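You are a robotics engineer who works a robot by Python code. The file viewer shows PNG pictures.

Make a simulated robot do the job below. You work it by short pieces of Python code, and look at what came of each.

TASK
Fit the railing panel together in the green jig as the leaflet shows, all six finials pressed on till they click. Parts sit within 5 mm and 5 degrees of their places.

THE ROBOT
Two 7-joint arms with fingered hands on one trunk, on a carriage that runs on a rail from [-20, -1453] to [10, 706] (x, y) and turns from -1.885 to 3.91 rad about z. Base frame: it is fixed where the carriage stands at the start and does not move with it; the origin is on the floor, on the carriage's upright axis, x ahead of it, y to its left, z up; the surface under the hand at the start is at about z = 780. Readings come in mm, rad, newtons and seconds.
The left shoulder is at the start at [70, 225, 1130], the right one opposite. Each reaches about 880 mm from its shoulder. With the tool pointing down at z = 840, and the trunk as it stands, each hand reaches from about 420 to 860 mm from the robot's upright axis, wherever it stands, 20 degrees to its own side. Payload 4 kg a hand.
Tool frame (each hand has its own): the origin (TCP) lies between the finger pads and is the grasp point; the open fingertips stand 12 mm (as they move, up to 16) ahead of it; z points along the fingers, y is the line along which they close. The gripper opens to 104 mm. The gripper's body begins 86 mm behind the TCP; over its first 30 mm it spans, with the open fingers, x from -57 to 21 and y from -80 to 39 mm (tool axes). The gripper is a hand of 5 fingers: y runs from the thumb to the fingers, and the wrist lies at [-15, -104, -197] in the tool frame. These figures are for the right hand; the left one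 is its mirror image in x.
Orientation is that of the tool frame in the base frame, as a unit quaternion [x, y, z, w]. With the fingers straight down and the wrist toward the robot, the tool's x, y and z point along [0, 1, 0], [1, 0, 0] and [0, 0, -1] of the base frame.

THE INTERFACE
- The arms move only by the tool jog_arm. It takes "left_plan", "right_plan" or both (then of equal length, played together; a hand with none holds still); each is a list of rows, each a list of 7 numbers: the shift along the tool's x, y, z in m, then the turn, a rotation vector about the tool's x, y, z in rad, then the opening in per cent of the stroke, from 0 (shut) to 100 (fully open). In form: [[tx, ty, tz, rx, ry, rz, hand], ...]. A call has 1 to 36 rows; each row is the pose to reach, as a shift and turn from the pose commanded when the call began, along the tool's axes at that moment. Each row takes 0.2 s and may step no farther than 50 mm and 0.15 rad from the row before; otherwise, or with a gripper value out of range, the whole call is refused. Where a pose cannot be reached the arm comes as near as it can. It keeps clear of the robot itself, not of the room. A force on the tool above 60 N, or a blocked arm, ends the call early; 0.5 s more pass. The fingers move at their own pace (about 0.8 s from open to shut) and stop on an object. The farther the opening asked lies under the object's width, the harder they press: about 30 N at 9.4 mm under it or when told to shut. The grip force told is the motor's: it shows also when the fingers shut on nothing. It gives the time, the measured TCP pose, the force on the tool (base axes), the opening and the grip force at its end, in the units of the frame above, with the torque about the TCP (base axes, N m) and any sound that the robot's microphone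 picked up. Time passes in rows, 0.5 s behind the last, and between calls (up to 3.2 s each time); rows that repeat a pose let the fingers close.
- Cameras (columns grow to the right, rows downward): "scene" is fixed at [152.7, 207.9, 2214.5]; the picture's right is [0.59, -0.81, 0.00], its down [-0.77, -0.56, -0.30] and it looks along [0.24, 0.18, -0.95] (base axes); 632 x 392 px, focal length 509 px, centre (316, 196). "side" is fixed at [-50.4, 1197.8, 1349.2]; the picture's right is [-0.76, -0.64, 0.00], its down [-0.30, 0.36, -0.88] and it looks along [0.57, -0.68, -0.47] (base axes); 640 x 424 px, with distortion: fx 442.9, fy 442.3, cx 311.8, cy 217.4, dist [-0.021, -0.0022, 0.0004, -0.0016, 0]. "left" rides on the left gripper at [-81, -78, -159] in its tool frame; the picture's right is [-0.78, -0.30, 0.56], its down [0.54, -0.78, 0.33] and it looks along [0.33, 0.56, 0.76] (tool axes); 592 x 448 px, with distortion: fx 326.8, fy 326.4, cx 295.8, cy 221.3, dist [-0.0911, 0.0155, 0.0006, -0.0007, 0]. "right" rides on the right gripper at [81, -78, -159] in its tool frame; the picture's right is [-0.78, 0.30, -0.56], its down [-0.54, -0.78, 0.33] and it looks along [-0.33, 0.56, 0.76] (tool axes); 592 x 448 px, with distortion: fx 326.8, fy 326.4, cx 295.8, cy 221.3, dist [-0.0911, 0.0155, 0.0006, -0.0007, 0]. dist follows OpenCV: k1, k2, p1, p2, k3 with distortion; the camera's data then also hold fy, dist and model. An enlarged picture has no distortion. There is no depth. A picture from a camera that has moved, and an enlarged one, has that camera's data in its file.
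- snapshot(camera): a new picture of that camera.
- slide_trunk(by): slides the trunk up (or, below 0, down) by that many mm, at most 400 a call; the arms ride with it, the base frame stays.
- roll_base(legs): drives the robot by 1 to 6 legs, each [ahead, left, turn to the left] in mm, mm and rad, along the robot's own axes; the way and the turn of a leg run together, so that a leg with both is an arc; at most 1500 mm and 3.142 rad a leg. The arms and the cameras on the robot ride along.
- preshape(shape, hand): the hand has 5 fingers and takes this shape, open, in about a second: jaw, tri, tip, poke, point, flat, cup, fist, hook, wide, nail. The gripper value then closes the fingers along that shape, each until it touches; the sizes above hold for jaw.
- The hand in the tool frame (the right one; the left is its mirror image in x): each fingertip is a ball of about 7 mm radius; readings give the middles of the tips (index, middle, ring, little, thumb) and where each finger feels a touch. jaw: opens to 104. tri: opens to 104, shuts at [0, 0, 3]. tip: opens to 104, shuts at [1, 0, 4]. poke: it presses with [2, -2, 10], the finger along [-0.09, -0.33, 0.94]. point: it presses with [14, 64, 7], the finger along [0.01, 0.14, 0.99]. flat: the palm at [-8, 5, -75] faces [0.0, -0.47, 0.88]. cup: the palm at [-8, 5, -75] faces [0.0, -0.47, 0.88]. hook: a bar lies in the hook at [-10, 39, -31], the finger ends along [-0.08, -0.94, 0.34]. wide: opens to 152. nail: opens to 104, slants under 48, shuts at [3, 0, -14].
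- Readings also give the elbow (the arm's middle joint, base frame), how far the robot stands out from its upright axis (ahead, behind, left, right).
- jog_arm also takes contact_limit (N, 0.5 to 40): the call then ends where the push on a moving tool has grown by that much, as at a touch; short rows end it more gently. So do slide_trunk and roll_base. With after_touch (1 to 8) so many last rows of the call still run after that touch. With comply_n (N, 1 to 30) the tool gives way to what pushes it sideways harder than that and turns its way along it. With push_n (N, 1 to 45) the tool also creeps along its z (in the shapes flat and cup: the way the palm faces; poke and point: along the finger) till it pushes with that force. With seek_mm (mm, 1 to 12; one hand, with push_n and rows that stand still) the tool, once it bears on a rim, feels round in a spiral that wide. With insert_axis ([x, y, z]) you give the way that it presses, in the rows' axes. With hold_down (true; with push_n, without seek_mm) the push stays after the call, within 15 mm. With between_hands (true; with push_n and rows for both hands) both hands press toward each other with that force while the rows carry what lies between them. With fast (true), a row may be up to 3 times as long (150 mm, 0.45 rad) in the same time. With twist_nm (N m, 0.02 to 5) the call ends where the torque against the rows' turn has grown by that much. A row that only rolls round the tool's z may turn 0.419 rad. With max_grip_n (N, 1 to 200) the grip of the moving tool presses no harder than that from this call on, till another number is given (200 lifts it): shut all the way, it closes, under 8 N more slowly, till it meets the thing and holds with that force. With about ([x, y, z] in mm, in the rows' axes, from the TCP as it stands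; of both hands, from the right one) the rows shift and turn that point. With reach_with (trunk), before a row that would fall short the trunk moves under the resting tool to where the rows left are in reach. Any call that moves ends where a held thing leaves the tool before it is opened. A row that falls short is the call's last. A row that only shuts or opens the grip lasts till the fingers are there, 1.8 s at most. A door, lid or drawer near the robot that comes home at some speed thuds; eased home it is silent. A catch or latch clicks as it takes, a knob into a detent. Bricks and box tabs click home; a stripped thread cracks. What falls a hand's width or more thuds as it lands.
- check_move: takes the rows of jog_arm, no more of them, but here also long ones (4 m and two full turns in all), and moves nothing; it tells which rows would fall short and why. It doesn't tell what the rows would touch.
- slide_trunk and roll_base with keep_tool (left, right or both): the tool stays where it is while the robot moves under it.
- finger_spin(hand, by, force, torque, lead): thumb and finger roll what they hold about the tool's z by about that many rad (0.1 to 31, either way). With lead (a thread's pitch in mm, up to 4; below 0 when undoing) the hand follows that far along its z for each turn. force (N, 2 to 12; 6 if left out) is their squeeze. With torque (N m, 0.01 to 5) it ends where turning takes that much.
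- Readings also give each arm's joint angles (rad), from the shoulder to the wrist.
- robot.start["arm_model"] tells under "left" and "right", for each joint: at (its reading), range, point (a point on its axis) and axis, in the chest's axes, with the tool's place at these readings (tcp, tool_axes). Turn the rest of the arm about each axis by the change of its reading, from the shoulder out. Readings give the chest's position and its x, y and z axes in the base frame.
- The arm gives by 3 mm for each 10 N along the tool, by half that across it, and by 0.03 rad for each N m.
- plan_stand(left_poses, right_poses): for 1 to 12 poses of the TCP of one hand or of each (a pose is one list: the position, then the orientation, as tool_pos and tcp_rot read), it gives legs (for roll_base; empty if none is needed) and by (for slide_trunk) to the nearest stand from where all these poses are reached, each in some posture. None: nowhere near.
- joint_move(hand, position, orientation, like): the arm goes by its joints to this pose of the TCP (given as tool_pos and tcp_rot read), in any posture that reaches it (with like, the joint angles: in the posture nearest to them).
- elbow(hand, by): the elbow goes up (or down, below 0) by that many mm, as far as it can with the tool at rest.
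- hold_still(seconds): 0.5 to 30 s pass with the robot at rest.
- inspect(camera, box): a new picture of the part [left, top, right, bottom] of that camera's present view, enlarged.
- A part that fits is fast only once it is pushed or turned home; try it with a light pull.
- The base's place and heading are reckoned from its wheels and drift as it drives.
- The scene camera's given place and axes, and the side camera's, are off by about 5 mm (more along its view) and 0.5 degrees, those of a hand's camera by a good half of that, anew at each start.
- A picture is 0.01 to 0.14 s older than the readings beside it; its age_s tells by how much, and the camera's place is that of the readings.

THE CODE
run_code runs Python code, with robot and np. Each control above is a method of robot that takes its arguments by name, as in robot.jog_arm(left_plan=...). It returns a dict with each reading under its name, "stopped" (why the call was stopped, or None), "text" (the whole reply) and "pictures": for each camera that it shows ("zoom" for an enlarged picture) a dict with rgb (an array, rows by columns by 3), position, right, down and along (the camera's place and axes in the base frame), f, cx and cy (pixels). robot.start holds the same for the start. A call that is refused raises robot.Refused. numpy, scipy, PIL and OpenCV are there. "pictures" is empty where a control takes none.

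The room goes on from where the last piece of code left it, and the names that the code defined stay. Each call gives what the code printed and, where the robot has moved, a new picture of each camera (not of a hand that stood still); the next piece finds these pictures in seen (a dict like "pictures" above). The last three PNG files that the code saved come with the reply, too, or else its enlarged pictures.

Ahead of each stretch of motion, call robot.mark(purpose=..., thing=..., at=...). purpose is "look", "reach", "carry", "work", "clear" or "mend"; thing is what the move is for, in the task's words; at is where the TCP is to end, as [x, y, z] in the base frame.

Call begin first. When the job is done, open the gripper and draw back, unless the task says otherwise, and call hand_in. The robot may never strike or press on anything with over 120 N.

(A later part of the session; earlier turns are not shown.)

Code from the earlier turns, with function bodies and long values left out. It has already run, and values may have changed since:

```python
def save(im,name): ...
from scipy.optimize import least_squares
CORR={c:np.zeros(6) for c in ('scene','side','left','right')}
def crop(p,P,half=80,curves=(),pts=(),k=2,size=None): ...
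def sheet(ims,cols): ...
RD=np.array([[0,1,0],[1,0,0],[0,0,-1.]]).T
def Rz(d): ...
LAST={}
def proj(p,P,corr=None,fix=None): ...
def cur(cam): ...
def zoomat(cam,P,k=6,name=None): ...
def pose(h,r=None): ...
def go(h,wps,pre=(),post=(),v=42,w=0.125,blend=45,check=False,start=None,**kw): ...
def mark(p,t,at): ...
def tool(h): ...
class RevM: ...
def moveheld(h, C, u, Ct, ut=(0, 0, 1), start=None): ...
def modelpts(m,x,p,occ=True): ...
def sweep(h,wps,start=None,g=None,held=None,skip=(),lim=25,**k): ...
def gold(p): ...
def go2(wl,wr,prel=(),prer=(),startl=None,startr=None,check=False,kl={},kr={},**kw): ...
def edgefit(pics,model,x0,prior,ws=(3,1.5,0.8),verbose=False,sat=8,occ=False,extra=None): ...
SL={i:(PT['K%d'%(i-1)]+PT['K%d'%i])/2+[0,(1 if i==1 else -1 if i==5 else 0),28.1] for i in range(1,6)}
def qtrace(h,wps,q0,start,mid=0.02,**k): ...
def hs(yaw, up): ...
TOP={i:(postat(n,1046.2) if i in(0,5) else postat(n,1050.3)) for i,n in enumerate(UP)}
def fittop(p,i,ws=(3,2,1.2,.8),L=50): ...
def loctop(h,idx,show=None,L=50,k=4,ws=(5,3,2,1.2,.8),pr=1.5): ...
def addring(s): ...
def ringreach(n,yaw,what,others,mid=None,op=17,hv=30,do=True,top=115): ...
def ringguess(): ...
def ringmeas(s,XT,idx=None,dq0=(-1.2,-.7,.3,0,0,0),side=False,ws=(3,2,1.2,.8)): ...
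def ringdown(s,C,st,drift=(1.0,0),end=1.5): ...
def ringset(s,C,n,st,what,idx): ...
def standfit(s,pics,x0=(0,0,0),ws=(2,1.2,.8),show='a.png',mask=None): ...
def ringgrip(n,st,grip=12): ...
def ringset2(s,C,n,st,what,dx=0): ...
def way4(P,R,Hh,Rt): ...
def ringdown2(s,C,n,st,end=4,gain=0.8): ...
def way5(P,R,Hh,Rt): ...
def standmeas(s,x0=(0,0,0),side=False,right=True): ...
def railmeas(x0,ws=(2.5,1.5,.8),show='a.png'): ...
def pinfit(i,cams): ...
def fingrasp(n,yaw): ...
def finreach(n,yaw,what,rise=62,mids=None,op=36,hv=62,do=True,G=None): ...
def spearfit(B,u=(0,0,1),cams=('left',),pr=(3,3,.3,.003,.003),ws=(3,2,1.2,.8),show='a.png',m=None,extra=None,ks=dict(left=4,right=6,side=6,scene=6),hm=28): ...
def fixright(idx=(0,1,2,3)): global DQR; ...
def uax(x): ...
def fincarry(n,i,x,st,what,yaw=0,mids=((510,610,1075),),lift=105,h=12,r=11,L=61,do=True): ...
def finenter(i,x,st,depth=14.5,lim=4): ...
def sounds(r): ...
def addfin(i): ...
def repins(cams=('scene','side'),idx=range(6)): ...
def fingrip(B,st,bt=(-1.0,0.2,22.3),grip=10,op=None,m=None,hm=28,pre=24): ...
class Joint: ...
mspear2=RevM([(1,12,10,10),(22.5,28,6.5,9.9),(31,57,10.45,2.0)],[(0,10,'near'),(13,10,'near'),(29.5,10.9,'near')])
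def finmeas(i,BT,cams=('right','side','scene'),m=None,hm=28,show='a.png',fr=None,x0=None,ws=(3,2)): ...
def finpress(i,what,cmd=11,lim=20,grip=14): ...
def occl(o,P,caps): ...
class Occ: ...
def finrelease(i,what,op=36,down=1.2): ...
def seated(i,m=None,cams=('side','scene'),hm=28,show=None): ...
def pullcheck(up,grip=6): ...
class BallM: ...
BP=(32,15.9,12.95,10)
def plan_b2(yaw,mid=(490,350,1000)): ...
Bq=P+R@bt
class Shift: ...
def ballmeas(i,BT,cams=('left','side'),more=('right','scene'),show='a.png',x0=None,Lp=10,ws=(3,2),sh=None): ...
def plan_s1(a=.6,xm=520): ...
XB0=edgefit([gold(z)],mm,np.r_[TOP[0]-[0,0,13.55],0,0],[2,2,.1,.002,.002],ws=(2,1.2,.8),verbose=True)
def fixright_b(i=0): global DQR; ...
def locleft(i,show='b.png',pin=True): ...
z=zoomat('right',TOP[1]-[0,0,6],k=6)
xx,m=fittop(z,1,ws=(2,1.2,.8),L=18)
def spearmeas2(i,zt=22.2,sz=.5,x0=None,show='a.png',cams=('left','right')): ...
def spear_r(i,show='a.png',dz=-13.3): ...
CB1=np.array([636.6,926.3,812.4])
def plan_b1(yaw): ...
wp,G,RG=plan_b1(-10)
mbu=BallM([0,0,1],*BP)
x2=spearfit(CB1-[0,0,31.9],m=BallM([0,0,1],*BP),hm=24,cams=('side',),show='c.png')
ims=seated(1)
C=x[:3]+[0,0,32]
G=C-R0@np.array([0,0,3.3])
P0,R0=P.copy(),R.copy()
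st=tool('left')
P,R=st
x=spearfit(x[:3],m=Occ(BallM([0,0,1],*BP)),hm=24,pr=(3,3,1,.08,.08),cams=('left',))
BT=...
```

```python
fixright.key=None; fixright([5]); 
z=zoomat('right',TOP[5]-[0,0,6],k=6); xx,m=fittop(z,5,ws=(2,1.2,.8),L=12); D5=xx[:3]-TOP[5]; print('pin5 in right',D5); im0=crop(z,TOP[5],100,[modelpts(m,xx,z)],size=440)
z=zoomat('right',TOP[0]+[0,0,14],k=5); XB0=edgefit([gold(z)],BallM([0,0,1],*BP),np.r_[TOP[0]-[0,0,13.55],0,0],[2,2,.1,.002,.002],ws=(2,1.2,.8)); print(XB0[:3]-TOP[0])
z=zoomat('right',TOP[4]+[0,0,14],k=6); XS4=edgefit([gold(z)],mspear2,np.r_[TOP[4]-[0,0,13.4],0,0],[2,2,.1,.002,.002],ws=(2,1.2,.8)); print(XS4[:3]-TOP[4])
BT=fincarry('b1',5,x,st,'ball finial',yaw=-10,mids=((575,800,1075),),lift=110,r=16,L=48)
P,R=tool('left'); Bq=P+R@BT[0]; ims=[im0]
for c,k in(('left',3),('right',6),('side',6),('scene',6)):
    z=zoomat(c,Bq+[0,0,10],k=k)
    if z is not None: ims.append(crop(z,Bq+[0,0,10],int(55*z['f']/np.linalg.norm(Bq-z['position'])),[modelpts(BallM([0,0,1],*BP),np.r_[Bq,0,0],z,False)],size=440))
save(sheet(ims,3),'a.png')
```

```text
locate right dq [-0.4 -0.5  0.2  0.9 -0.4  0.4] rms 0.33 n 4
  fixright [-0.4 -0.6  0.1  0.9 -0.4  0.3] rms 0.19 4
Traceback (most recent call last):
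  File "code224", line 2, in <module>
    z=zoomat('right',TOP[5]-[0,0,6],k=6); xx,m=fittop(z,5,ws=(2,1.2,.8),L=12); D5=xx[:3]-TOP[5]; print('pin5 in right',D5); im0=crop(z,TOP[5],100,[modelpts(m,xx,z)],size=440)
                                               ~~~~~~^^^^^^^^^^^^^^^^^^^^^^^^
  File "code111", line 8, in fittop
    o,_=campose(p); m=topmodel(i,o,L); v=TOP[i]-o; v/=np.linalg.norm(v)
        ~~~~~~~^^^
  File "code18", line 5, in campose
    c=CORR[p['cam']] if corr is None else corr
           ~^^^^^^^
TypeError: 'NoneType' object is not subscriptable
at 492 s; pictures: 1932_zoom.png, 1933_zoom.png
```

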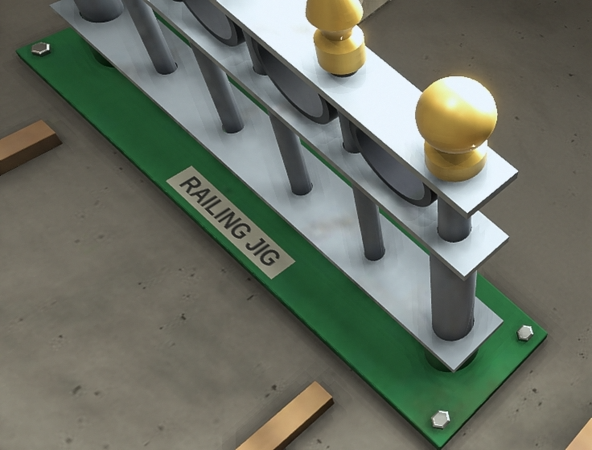

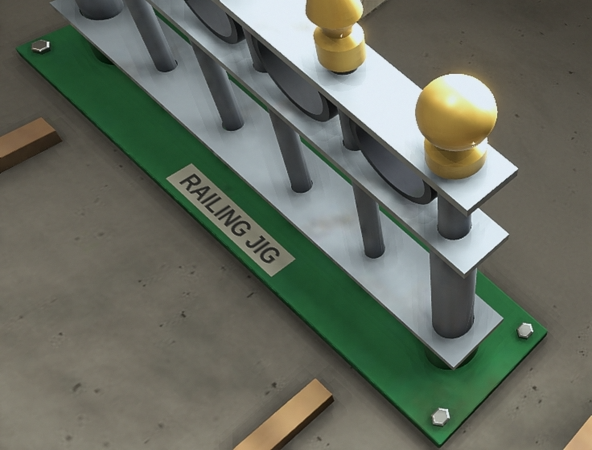

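```python
pp=[zoomat(c,TOP[4]+[0,0,14],k=6) for c in('side','scene')]; XS4=edgefit([gold(p) for p in pp],mspear2,np.r_[TOP[4]-[0,0,13.4],0,0],[2,2,1,.02,.02],ws=(2,1.2,.8)); print(XS4[:3]-TOP[4],np.degrees(XS4[3:]))
BT=fincarry('b1',5,x,st,'ball finial',yaw=-10,mids=((575,800,1080),),lift=110,r=16,L=48,h=26)
P,R=tool('left'); Bq=P+R@BT[0]; ims=[]
for c,k in(('left',3),('side',6),('scene',6)):
    z=zoomat(c,Bq+[0,0,0],k=k)
    if z is not None: ims.append(crop(z,Bq+[0,0,0],int(60*z['f']/np.linalg.norm(Bq-z['position'])),[modelpts(BallM([0,0,1],*BP),np.r_[Bq,0,0],z,False)],size=520))
save(sheet(ims,3),'a.png')
```

```text
[  0.402   0.298 -13.288] [ 0.387 -0.132]
21 rows; clearances: {'leaf': (37.4, 0, [0, -1, 25, 16]), 'postL': (20.3, 20, [0, -1, 25, 16]), 'railT': (39.2, 20, [0, -1, 25, 16])}
min margin 0.53 [   1.54    0.91   -1.17    1.78    1.23   -1.43    0.65    0.57  298.19  873.68 1190.24  504.43  657.36 1306.47]
21 rows: every row is in reach
left fingertips at the last pose, as now bent (base frame): [[620.0, 613.0, 1104.0], [623.0, 631.0, 1104.0], [601.0, 651.0, 1170.0], [603.0, 662.0, 1176.0], [584.0, 629.0, 1105.0]]
left t=496.3 P=[ 603.3  624.9 1106.7] tilt=[  0.     0.   -10.12] F=[ 1.5  0.2 -1.4] Tq=[ 0.   -0.01  0.02] w=22.2 grip=11.8 err=[-0.4  0.2 -2. ] [-1. -5. -2.]
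   q [ 1.494  0.909 -1.127  1.792  1.206 -1.442  0.649] elbow [ 298.5  874.3 1185.8] chest z 1193.7 stopped: None
   > left_touch: [[-7.3, 12.7, 3.6], [7.0, 14.0, 3.6], -, -, [1.3, -14.6, 2.6]]
   > left joints allow a turn about the tool's z of: [2.094, -2.618]
[[-8.7, 16.3, 4.4], [7.8, 17.5, 4.7], [25.3, -3.4, -66.5], [36.6, -6.0, -70.7], [0.3, -19.8, 3.0]]
at 496 s; pictures: scene, left, side, a.png
```

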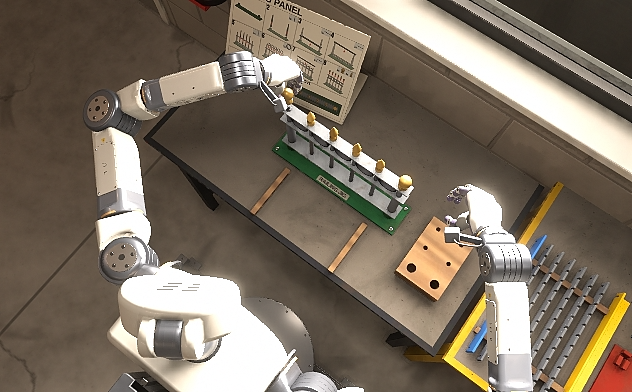

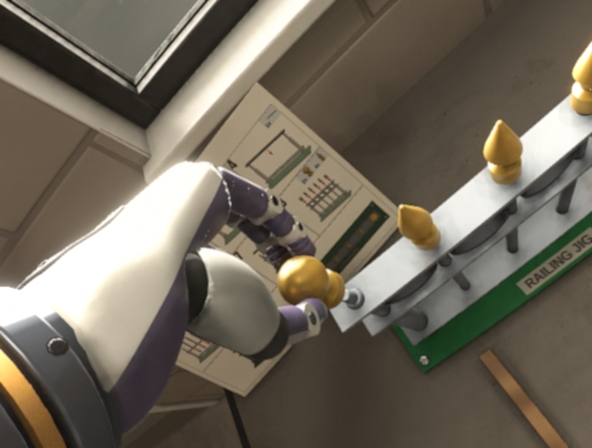

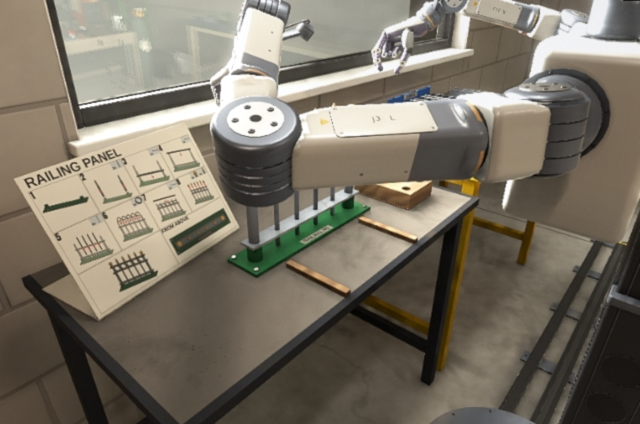

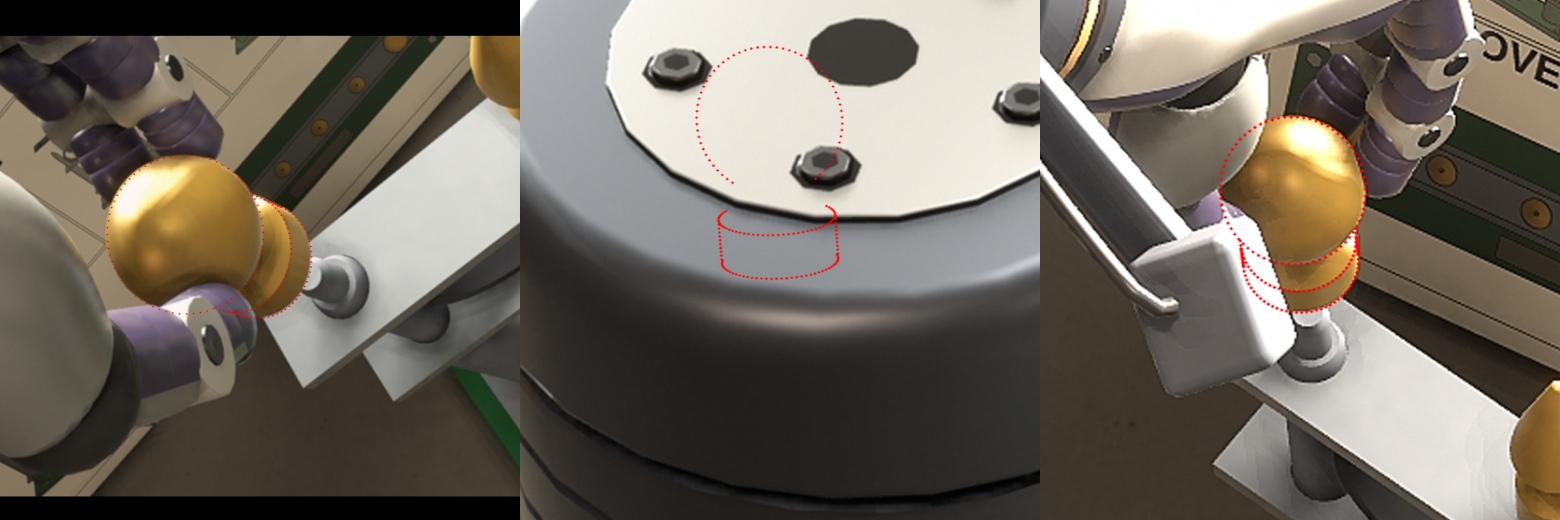

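```python
XS={4:XS4,3:np.r_[TOP[3]-[0,0,13.3],0,0]}
def locleft5(show='b.png',pin=True):
    p=cur('left'); p['dq'][:]=0; obs=[]; ims=[]
    for i in(4,3):
        z=zoomat('left',XS[i][:3]+[0,0,22],k=4.5)
        if z is None: continue
        xs=edgefit([gold(z)],mspear2,XS[i],[3,3,.05,.004,.004],ws=(3,2,1.2,.8)); obs.append((z,XS[i][:3]+uax(XS[i])*18,proj(z,xs[:3]+uax(xs)*18),.2 if i==4 else .6)); ims.append(crop(z,xs[:3]+[0,0,22],190,[modelpts(mspear2,xs,z)],size=480))
    if pin:
        z=zoomat('left',TOP[5]-[0,0,8],k=6); m=RevM([(-10,-3.5,5.3,5.3)],[(0,4.0,'near'),(-14,5.3,'near')]); xx=edgefit([z],m,np.r_[TOP[5],0,0],[3,3,.05,.004,.004],ws=(1.5,1,.7),sat=4)
        obs.append((z,TOP[5],proj(z,xx[:3]),.2)); ims.append(crop(z,xx[:3]-[0,0,8],130,[modelpts(m,xx,z)],size=480))
    res=lambda d,pr=True:np.concatenate([(proj(z,P,CORR['left']+d)-uv)*np.linalg.norm(P-z['position'])/z['f']/s for z,P,uv,s in obs]+([d/[.8,.8,.8,.002,.002,.002]] if pr else []))
    f=least_squares(res,np.zeros(6),x_scale=[1,1,1,.002,.002,.002],loss='soft_l1',f_scale=2); p['dq'][:]=f.x
    print('  locleft',np.r_[f.x[:3],f.x[3:]*1000].round(1),res(f.x,False).round(1))
    if show: save(sheet(ims,len(ims)),show)
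    return tool('left')
def ballmeas5(zt,sz,cams=('left','scene'),show='a.png',x0=None):
    P,R=tool('left'); x=np.r_[P+R@BT[0],0,0] if x0 is None else x0
    pp=[zoomat(c,x[:3]+[0,0,22],k=4 if c=='left' else 6) for c in cams]; J=Occ(BallM([0,0,1],*BP)); ex=lambda x:[((x[:3]-P)@R[:,2]-zt)/sz*3]
    x=edgefit([gold(p) for p in pp],J,x,[3,3,3,.08,.08],ws=(3,2),extra=ex); x=edgefit(pp,J,x,[3,3,3,.08,.08],ws=(1.2,.7),sat=4,verbose=True,extra=ex)
    if show: save(sheet([crop(p,x[:3]+[0,0,20],int(36*p['f']/np.linalg.norm(x[:3]-p['position'])),[modelpts(J,x,p,False)],size=600) for p in pp],len(pp)),show)
    print('off pin',(x[:3]-TOP[5]).round(2),'lean',np.degrees(x[3:5]).round(2),'in tool',(R.T@(x[:3]-P)).round(1)); return x,(P,R)
P,R=locleft5(); print(P,BT)
xa,st=ballmeas5(BT[0][2],30,cams=('left',),show=None); xb,st=ballmeas5(BT[0][2],.5,cams=('left',),show=None); xc,st=ballmeas5(BT[0][2],30,show=None); xd,st=ballmeas5(BT[0][2],1.)
```

```text
locleft [ 0.2  0.   0.2 -0.1  0.4 -0.5] [-1.1 -0.5  0.9  0.6  0.8  0.3]
[ 603.248  625.349 1107.054] (array([-0.171, -0.71 , 36.62 ]), array([-0.   , -0.005, -1.   ]))
    left 128 0.05
off pin [-0.21  0.2  24.73] lean [-0.25 -0.09] in tool [-0.6 -0.6 36.2]
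    left 128 0.05
off pin [-0.07  0.3  24.33] lean [-0.08  0.02] in tool [-0.5 -0.5 36.6]
    left 128 0.05    scene 93 0.2
off pin [-0.07  0.33 24.35] lean [0.06 0.05] in tool [-0.4 -0.5 36.6]
    left 128 0.05    scene 93 0.2
off pin [-0.05  0.34 24.31] lean [0.09 0.08] in tool [-0.4 -0.5 36.6]
at 496 s; pictures: b.png, a.png
```

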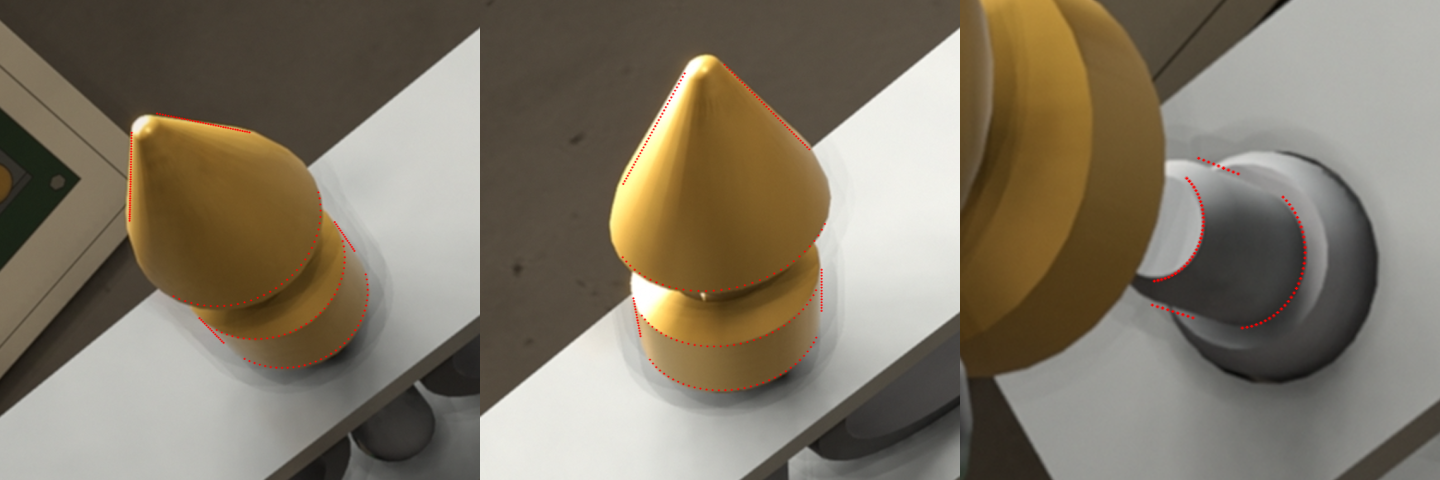

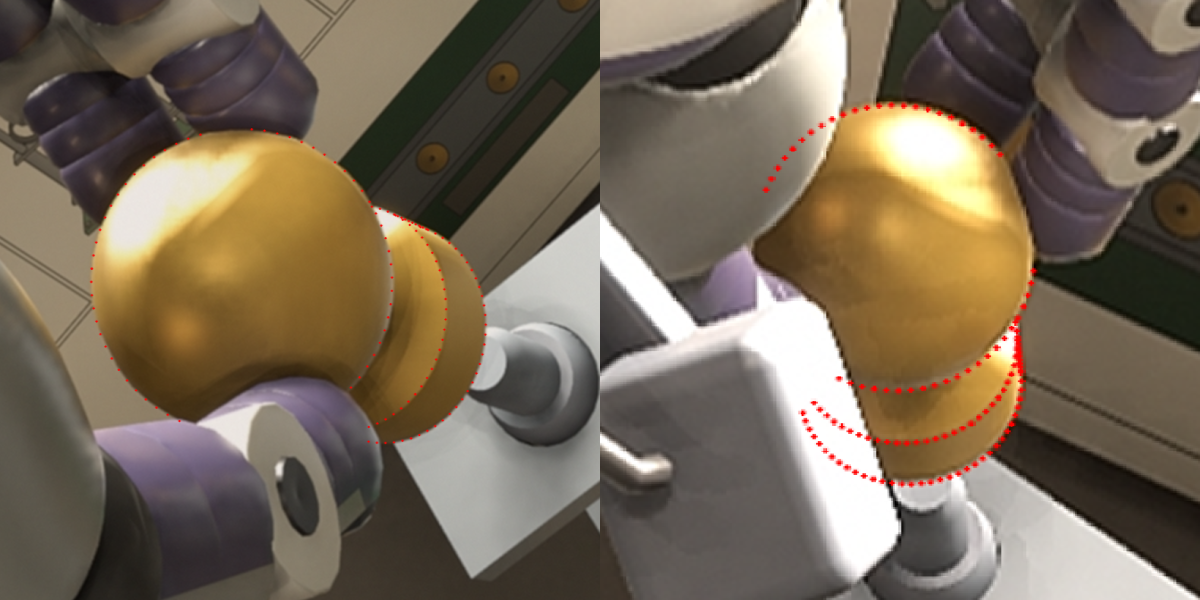

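```python
x=xd; BT=(st[1].T@(x[:3]-st[0]),st[1].T@uax(x))
Pt,Rt=moveheld('left',x[:3],uax(x),TOP[5]+[0,0,4],(0,0,1),start=st)
r=go('left',[(Pt,Rt,0,5),(Pt-[0,0,4+11.5],Rt,0,2.5)],w=0.012,start=st,blend=1,contact_limit=4); print(sounds(r),LAST['left_fingertips'])
P,R=locleft5(pin=False,show=None); x,st=ballmeas5(BT[0][2],1.)
```

```text
left t=499.1 P=[ 604.4  624.  1072.4] tilt=[  0.     0.   -10.12] F=[-1.7  0.5  0.1] Tq=[ 0.01  0.03 -0.01] w=22.8 grip=12.3 err=[ 1.2 -1.   1.2] [-0.  2. -1.]
   q [ 1.424  0.925 -1.147  1.82   1.154 -1.381  0.67 ] elbow [ 291.   881.6 1170.3] chest z 1193.7 stopped: None
   > left_touch: [[-7.7, 12.8, 3.8], [7.2, 14.1, 3.9], -, -, [-0.3, -13.9, 2.8]]
   > left joints allow a turn about the tool's z of: [2.443, -2.793]
[] [[-8.0, 17.8, 4.4], [7.8, 17.5, 4.7], [25.3, -3.4, -66.5], [36.6, -6.0, -70.7], [-0.9, -20.4, 3.5]]
  locleft [-0.5  0.6  0.1 -0.6 -0.6  0.6] [-0.4  0.   0.6  0.4]
    left 127 0.05    scene 97 0.09
off pin [  0.65   0.02 -10.65] lean [-0.21 -1.08] in tool [ 0.1 -0.8 36.5]
at 499 s; pictures: scene, left, side, a.png
```

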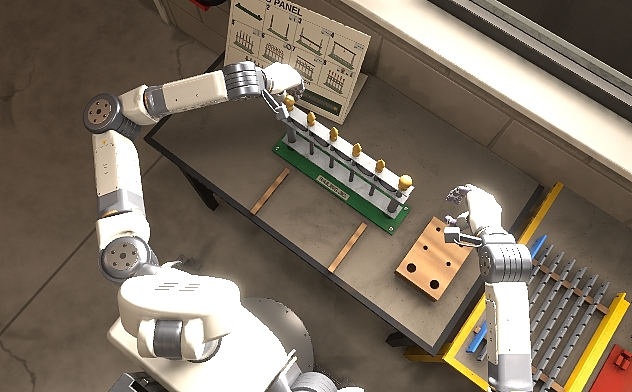

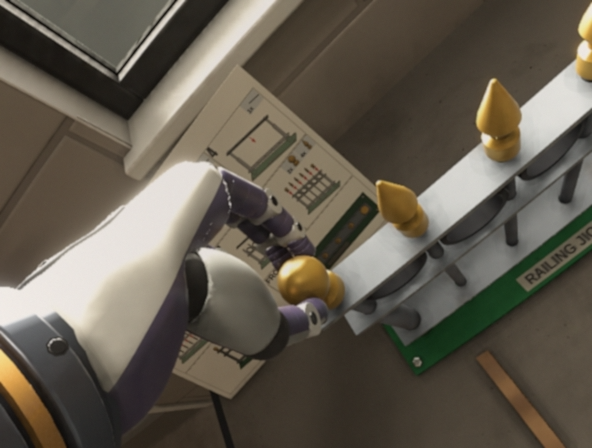

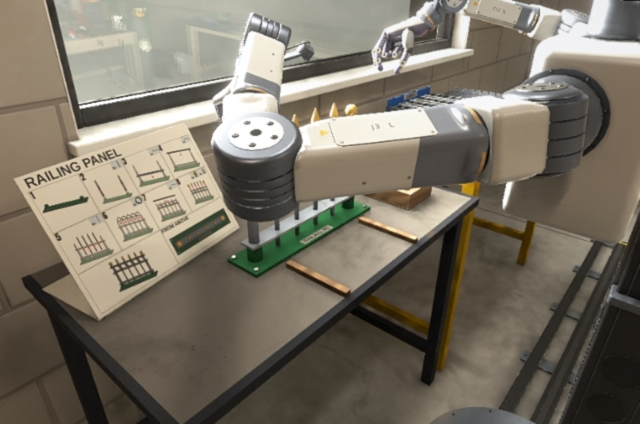

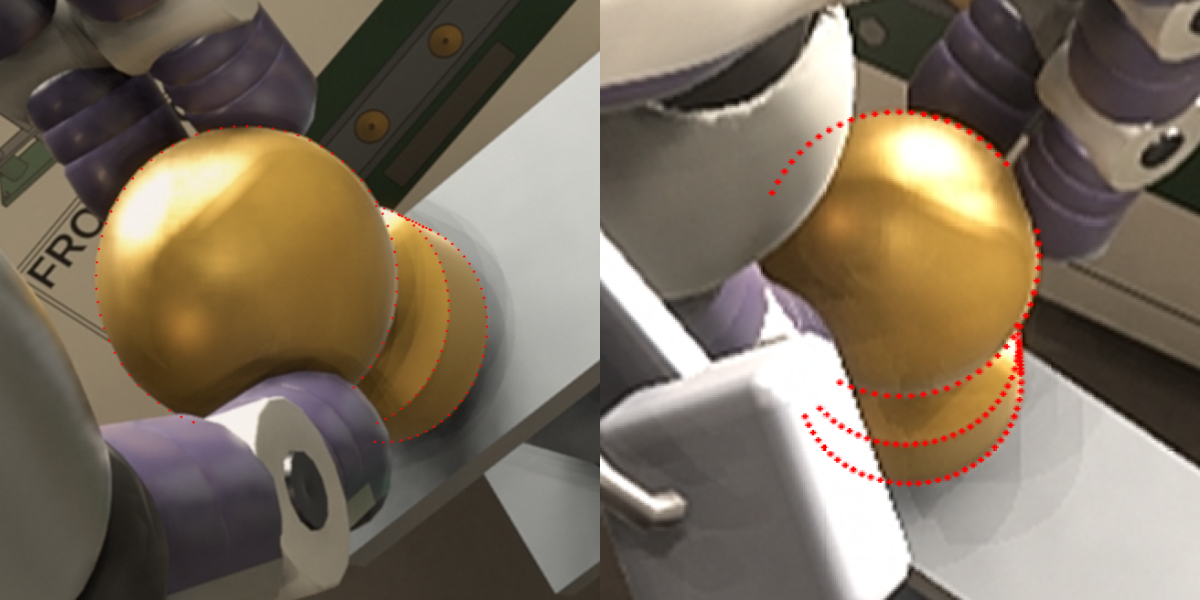

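```python
z0=pose('left')[0][2]
r=finpress(5,'ball finial',cmd=14,lim=22,grip=22); print(LAST['left_fingertips'],z0-pose('left')[0][2])
P,R=locleft5(pin=False,show=None); x,st=ballmeas5(BT[0][2],5.)
```

```text
left t=501.2 P=[ 602.3  623.5 1067. ] tilt=[ -0.08  -0.57 -10.12] F=[ 0.5  1.2 14.1] Tq=[-0.05 -0.02  0.01] w=20.3 grip=22.2 err=[-1.8 -1.   9. ] [-1. -8. -1.]
   q [ 1.405  0.934 -1.145  1.829  1.138 -1.361  0.675] elbow [ 293.8  880.7 1163.7] chest z 1194.1 stopped: None
   > left_touch: [[-8.3, 12.4, 4.1], [7.5, 14.1, 4.0], -, -, [0.5, -14.6, 2.9]]
   > left joints allow a turn about the tool's z of: [2.967, -2.793]
   > heard: snap
SOUND [('heard', 'snap'), 'heard: snap']
[[-9.5, 16.9, 4.0], [10.4, 17.0, 3.3], [25.3, -3.4, -66.5], [36.6, -6.0, -70.7], [-0.6, -19.0, 2.2]] 5.400000000000091
  locleft [ 0.5  0.1 -0.3  0.1  0.7  0.5] [-0.2 -0.1  0.8  0.4]
    left 126 0.08    scene 103 0.14
off pin [  0.22  -0.02 -14.86] lean [0.25 0.04] in tool [-0.3 -0.2 36.2]
at 501 s; pictures: scene, left, side, a.png
```

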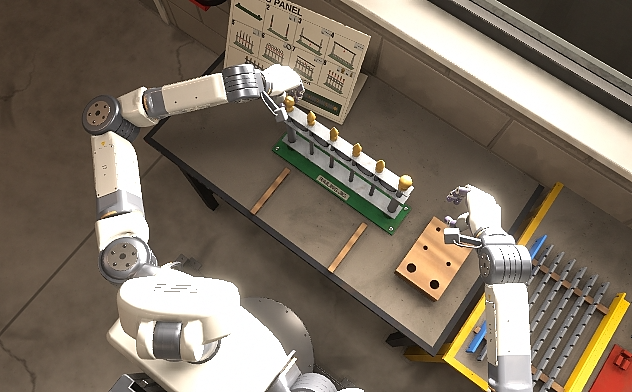

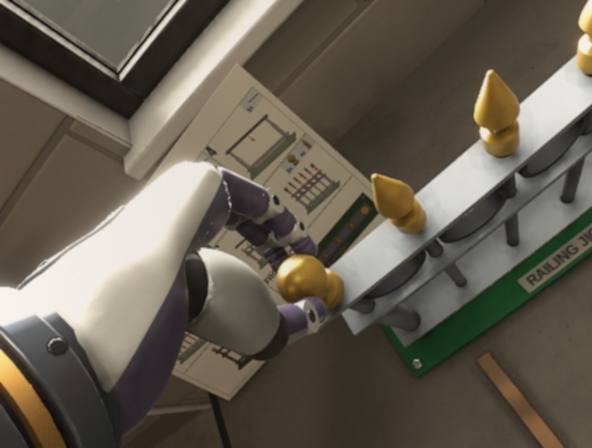

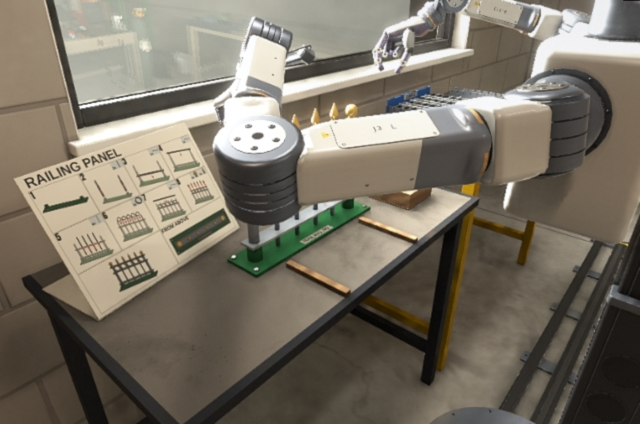

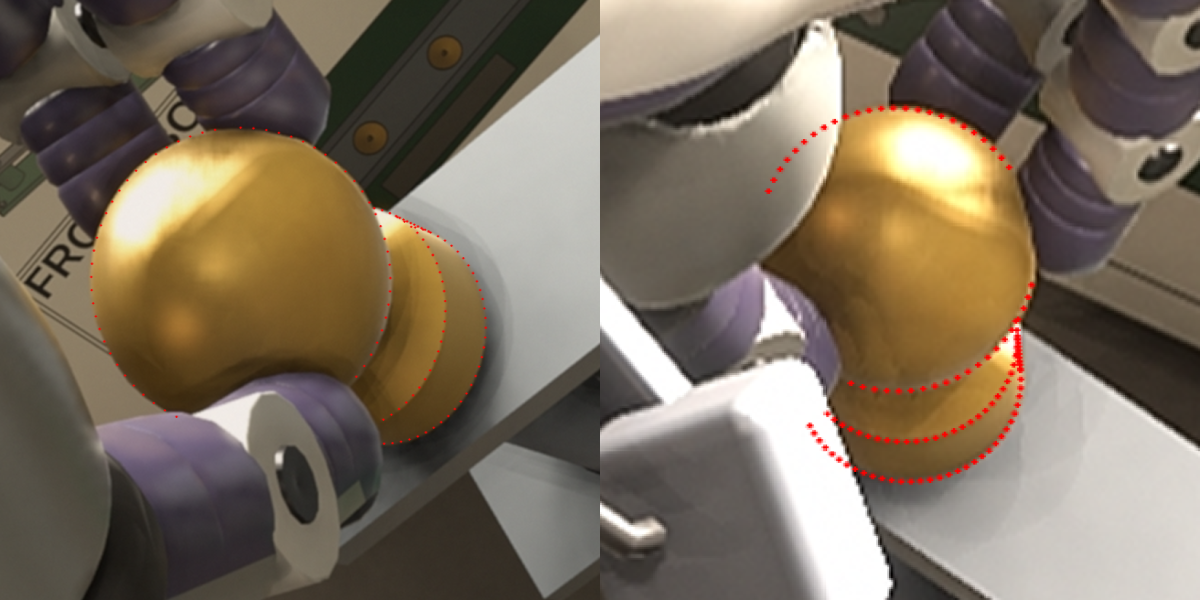

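```python
r=pullcheck(12.5,grip=12); P,R=locleft5(pin=False,show=None); x,st=ballmeas5(BT[0][2],5.)
```

```text
left t=503.1 P=[ 603.1  625.6 1069.6] tilt=[  0.32   0.16 -10.12] F=[ 0.4 -0.4 -2.1] Tq=[ 0.05 -0.02  0.  ] w=20.1 grip=12.0 err=[  0.3   0.7 -10.3] [ 7. 15. -2.]
   q [ 1.415  0.927 -1.143  1.824  1.147 -1.382  0.668] elbow [ 294.3  877.6 1166.8] chest z 1193.4 stopped: None
   > left_mean force: [0.28, -0.35, -1.9]
   > left_touch: [[-7.0, 12.9, 3.0], [5.7, 14.4, 5.0], -, -, [0.3, -14.8, 2.9]]
   > left joints allow a turn about the tool's z of: [2.793, -2.793]
mean force [0.28, -0.35, -1.9] [] rose 2.599999999999909
  locleft [ 0.1  0.8  0.3 -0.8 -0.1  0.7] [ 0.  -0.2  0.1  1.1]
    left 133 0.07    scene 93 0.15
off pin [ -0.44   0.07 -13.76] lean [0.15 0.09] in tool [-0.9 -0.6 37.3]
at 503 s; pictures: scene, side, a.png
```

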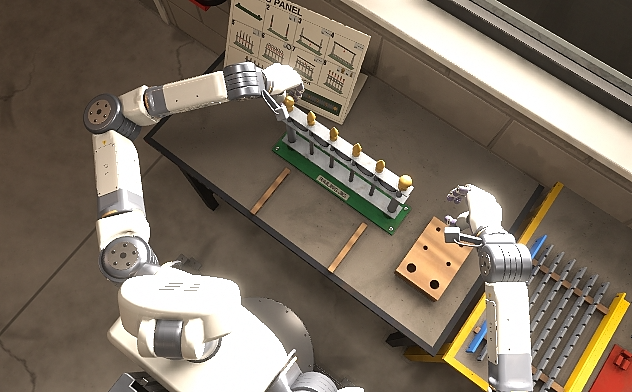

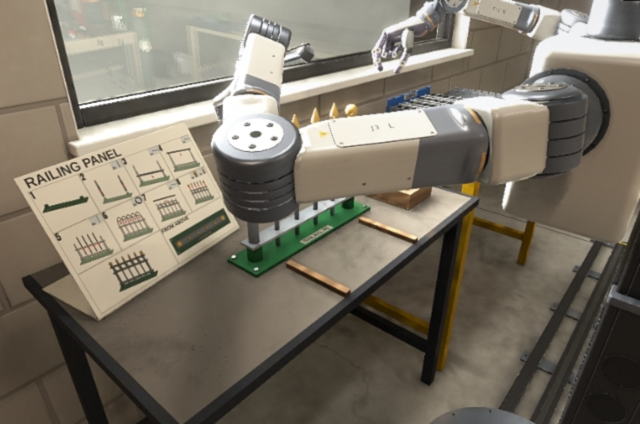

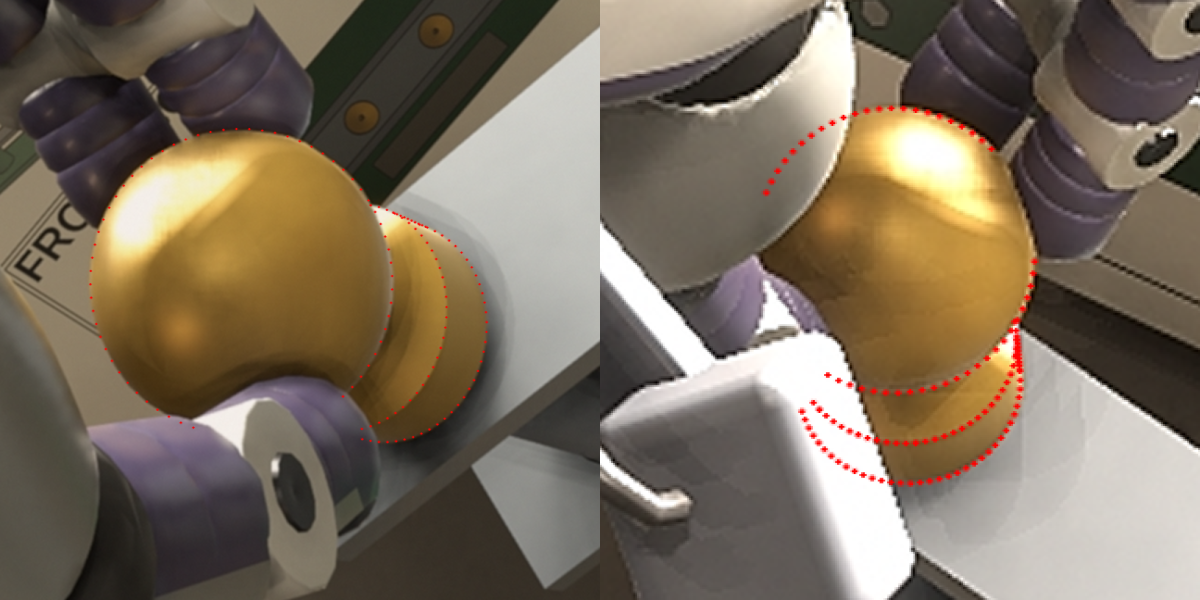

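```python
P,R=tool('left'); END=np.array([475,700,1105.]); mark('clear','ball finial',END)
r=go('left',[(P-[0,0,1],R,46,2)],post=[46],start=(P,R)); addfin(5); print(LAST['left_fingertips'])
P0,R0=tool('left'); RE=Rz(-20)@RD
wpE=[(P0+[0,0,60],R0,50,18),(END,RE,80,32)]
sweep('left',wpE,start=(P0,R0),lim=60,blend=30); t=qtrace('left',wpE,LAST['left_joint angles'],(P0,R0),blend=30,mid=.005); print('min margin',t[:,7].min().round(2),t[-1].round(2))
c=go('left',wpE,start=(P0,R0),blend=30,check=True)
```

```text
left t=504.8 P=[ 603.1  625.6 1070. ] tilt=[  0.32   0.16 -10.12] F=[-0.3 -0.9  0. ] Tq=[ 0.01 -0.03 -0.03] w=48.2 grip=0.1 err=[-0.1  0.3  1.3] [-0. -1.  0.]
   q [ 1.415  0.927 -1.143  1.822  1.148 -1.384  0.667] elbow [ 294.3  877.6 1166.8] chest z 1193.4 stopped: None
   > left joints allow a turn about the tool's z of: [2.793, -2.793]
[[-9.2, 32.4, 4.1], [8.1, 30.9, 4.5], [24.9, -7.0, -55.4], [36.3, -8.2, -62.5], [-0.7, -32.1, 3.3]]
10 rows; clearances: {'postL': (26.6, 0, [0, -32, 3, 8]), 'pick4': (56.9, 0, [-9, 31, 4, 8]), 'ring5': (46.9, 0, [-9, 31, 4, 8]), 'railT': (34.9, 0, [-9, 31, 4, 8]), 'fin4': (48.5, 0, [-9, 31, 4, 8]), 'fin5': (6.9, 0, [0, -32, 3, 8])}
min margin 0.37 [   1.45    1.39   -1.07    2.15    1.51   -1.31    0.42    0.37  154.41  947.96 1193.79  382.02  749.79 1302.21]
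10 rows: every row is in reach
left fingertips at the last pose, as now bent (base frame): [[502.0, 680.0, 1100.0], [507.0, 697.0, 1100.0], [477.0, 726.0, 1160.0], [480.0, 736.0, 1166.0], [445.0, 711.0, 1101.0]]
at 505 s; pictures: scene, left, side
```

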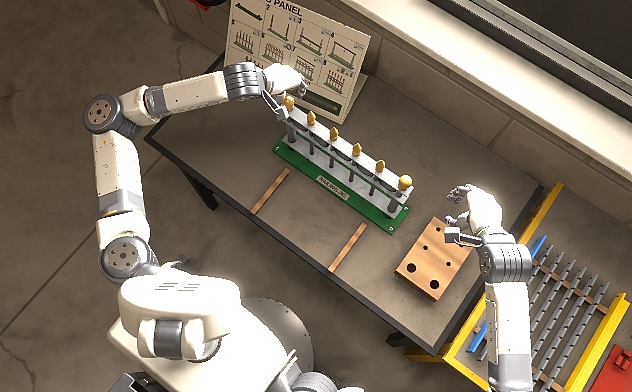

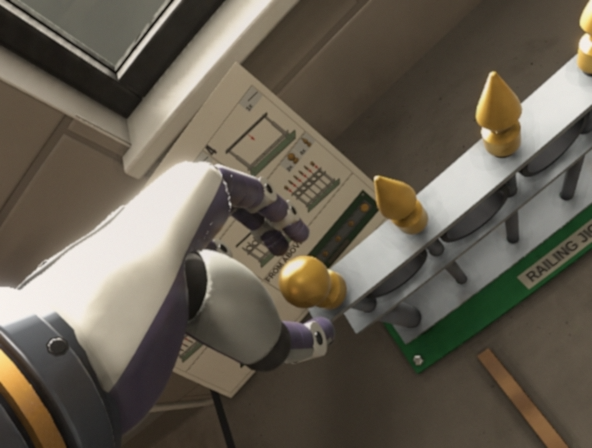

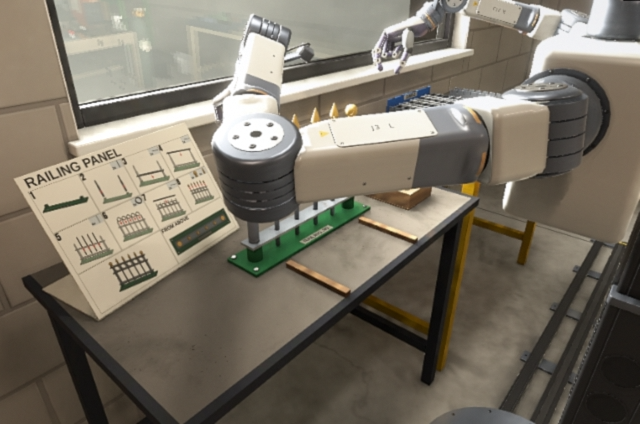

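```python
fixright.key=None; fixright([]); fixright_b()
for s in(1,2,3):
    pp=[zoomat('scene',SL[s],k=6),zoomat('right',SL[s],k=5)]
    xr=standfit(s,[p for p in pp if p is not None],show='r%d.png'%s)
```

```text
  locate right dq [ 0.2  0.1 -0.2 -0.2  0.1 -0. ] rms 0.26 n 4
  fixright [ 0.3  0.1 -0.2 -0.2  0.1 -0. ] rms 0.21 4
  ball0 shift in right cam [ 0.27 -0.38 -0.01]
    scene 69 0.1    right 0 None
ring 1 dx,dy,yaw,dz [ 0.66 -0.25  0.33 -0.01]
    scene 72 0.12    right 71 0.06
ring 2 dx,dy,yaw,dz [-0.05  0.02 -0.1   0.29]
    scene 64 0.12    right 66 0.05
ring 3 dx,dy,yaw,dz [ 0.61 -0.48 -0.17  0.05]
at 505 s; pictures: r1.png, r2.png, r3.png
```

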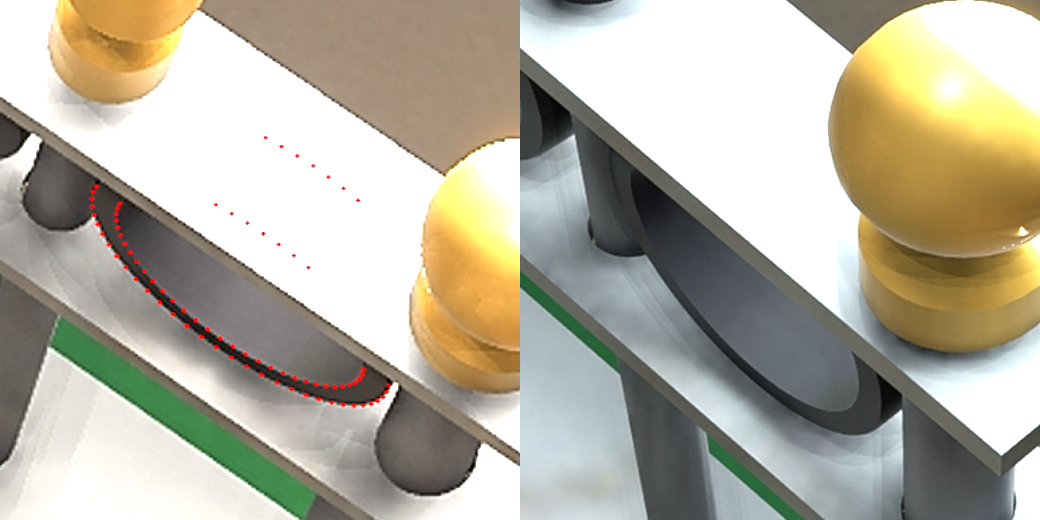

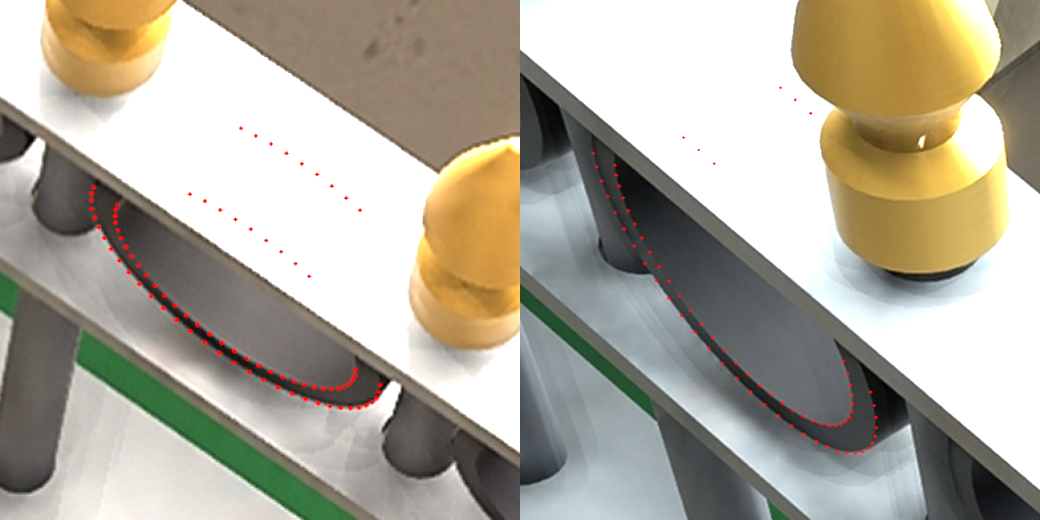

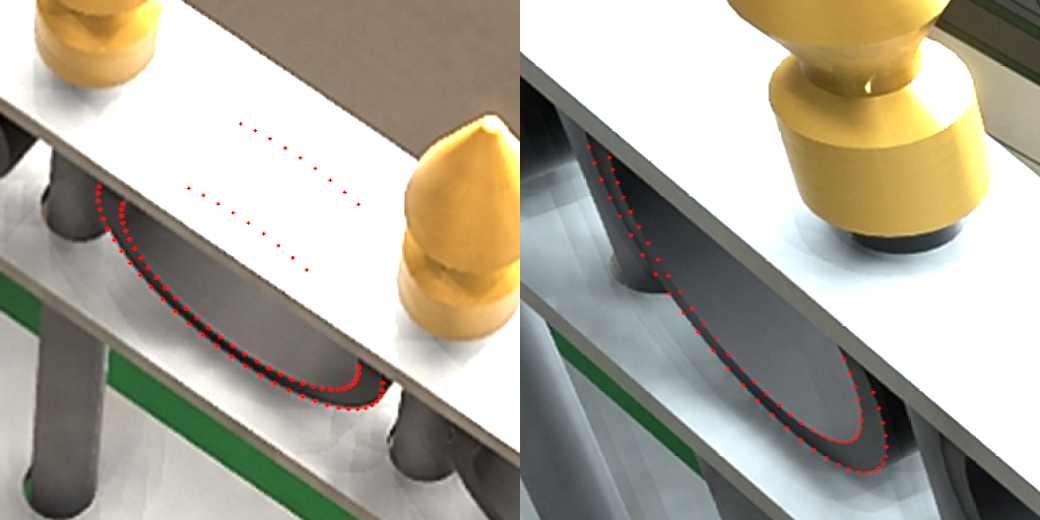

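```python
xr4=standfit(4,[zoomat('scene',SL[4],k=6),zoomat('right',SL[4],k=5)],x0=(-2,0,-3),show='b.png')
Pr,Rr=pose('right'); wr=[(Pr+[-60,-90,15],Rr,80,20)]
c=go2(wpE,wr,startl=(P0,R0),kl=dict(blend=30),check=True)
if 'every row' in c['text']:
    r=go2(wpE,wr,startl=(P0,R0),kl=dict(blend=30)); print(sounds(r))
```

```text
scene 80 0.1    right 64 0.05
ring 4 dx,dy,yaw,dz [-2.07 -0.08 -2.78  0.08]
10 rows: every row is in reach
left fingertips at the last pose, as now bent (base frame): [[502.0, 680.0, 1100.0], [507.0, 697.0, 1100.0], [477.0, 726.0, 1160.0], [480.0, 736.0, 1166.0], [445.0, 711.0, 1101.0]]
right fingertips at the last pose, as now bent (base frame): [[527.0, 76.0, 1175.0], [533.0, 62.0, 1169.0], [511.0, 17.0, 1214.0], [514.0, 4.0, 1217.0], [488.0, 55.0, 1167.0]]
left t=507.2 P=[ 475.9  698.7 1104.3] tilt=[ -0.16  -0.   -19.93] F=[-0.6 -0.1 -1.1] Tq=[ 0.03 -0.01  0.01] w=84.4 grip=0.0 err=[ 0.9 -1.3 -0.7] [-3.  0.  1.]
   q [ 1.414  1.386 -1.028  2.143  1.499 -1.318  0.422] elbow [ 153.7  946.6 1190.9] chest z 1193.1 stopped: None
   > left joints allow a turn about the tool's z of: [3.316, -2.618]
   > right joints allow a turn about the tool's z of: [2.967, 0.0]
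right t=507.2 P=[ 510.5   60.8 1173. ] tilt=[21.47 -4.09 19.36] F=[-0.4 -0.7 -0.3] Tq=[ 0.   -0.01  0.03] w=84.5 grip=0.1 err=[ 0.8 -0.2  0.4] [0. 0. 0.]
   q [ 1.944  1.429 -1.543  1.84  -1.19   1.117 -2.929] elbow [ 138.4 -168.  1218.5] chest z 1193.1 stopped: None
   > left joints allow a turn about the tool's z of: [3.316, -2.618]
   > right joints allow a turn about the tool's z of: [2.967, 0.0]
[]
at 507 s; pictures: scene, right, left, side, b.png
```

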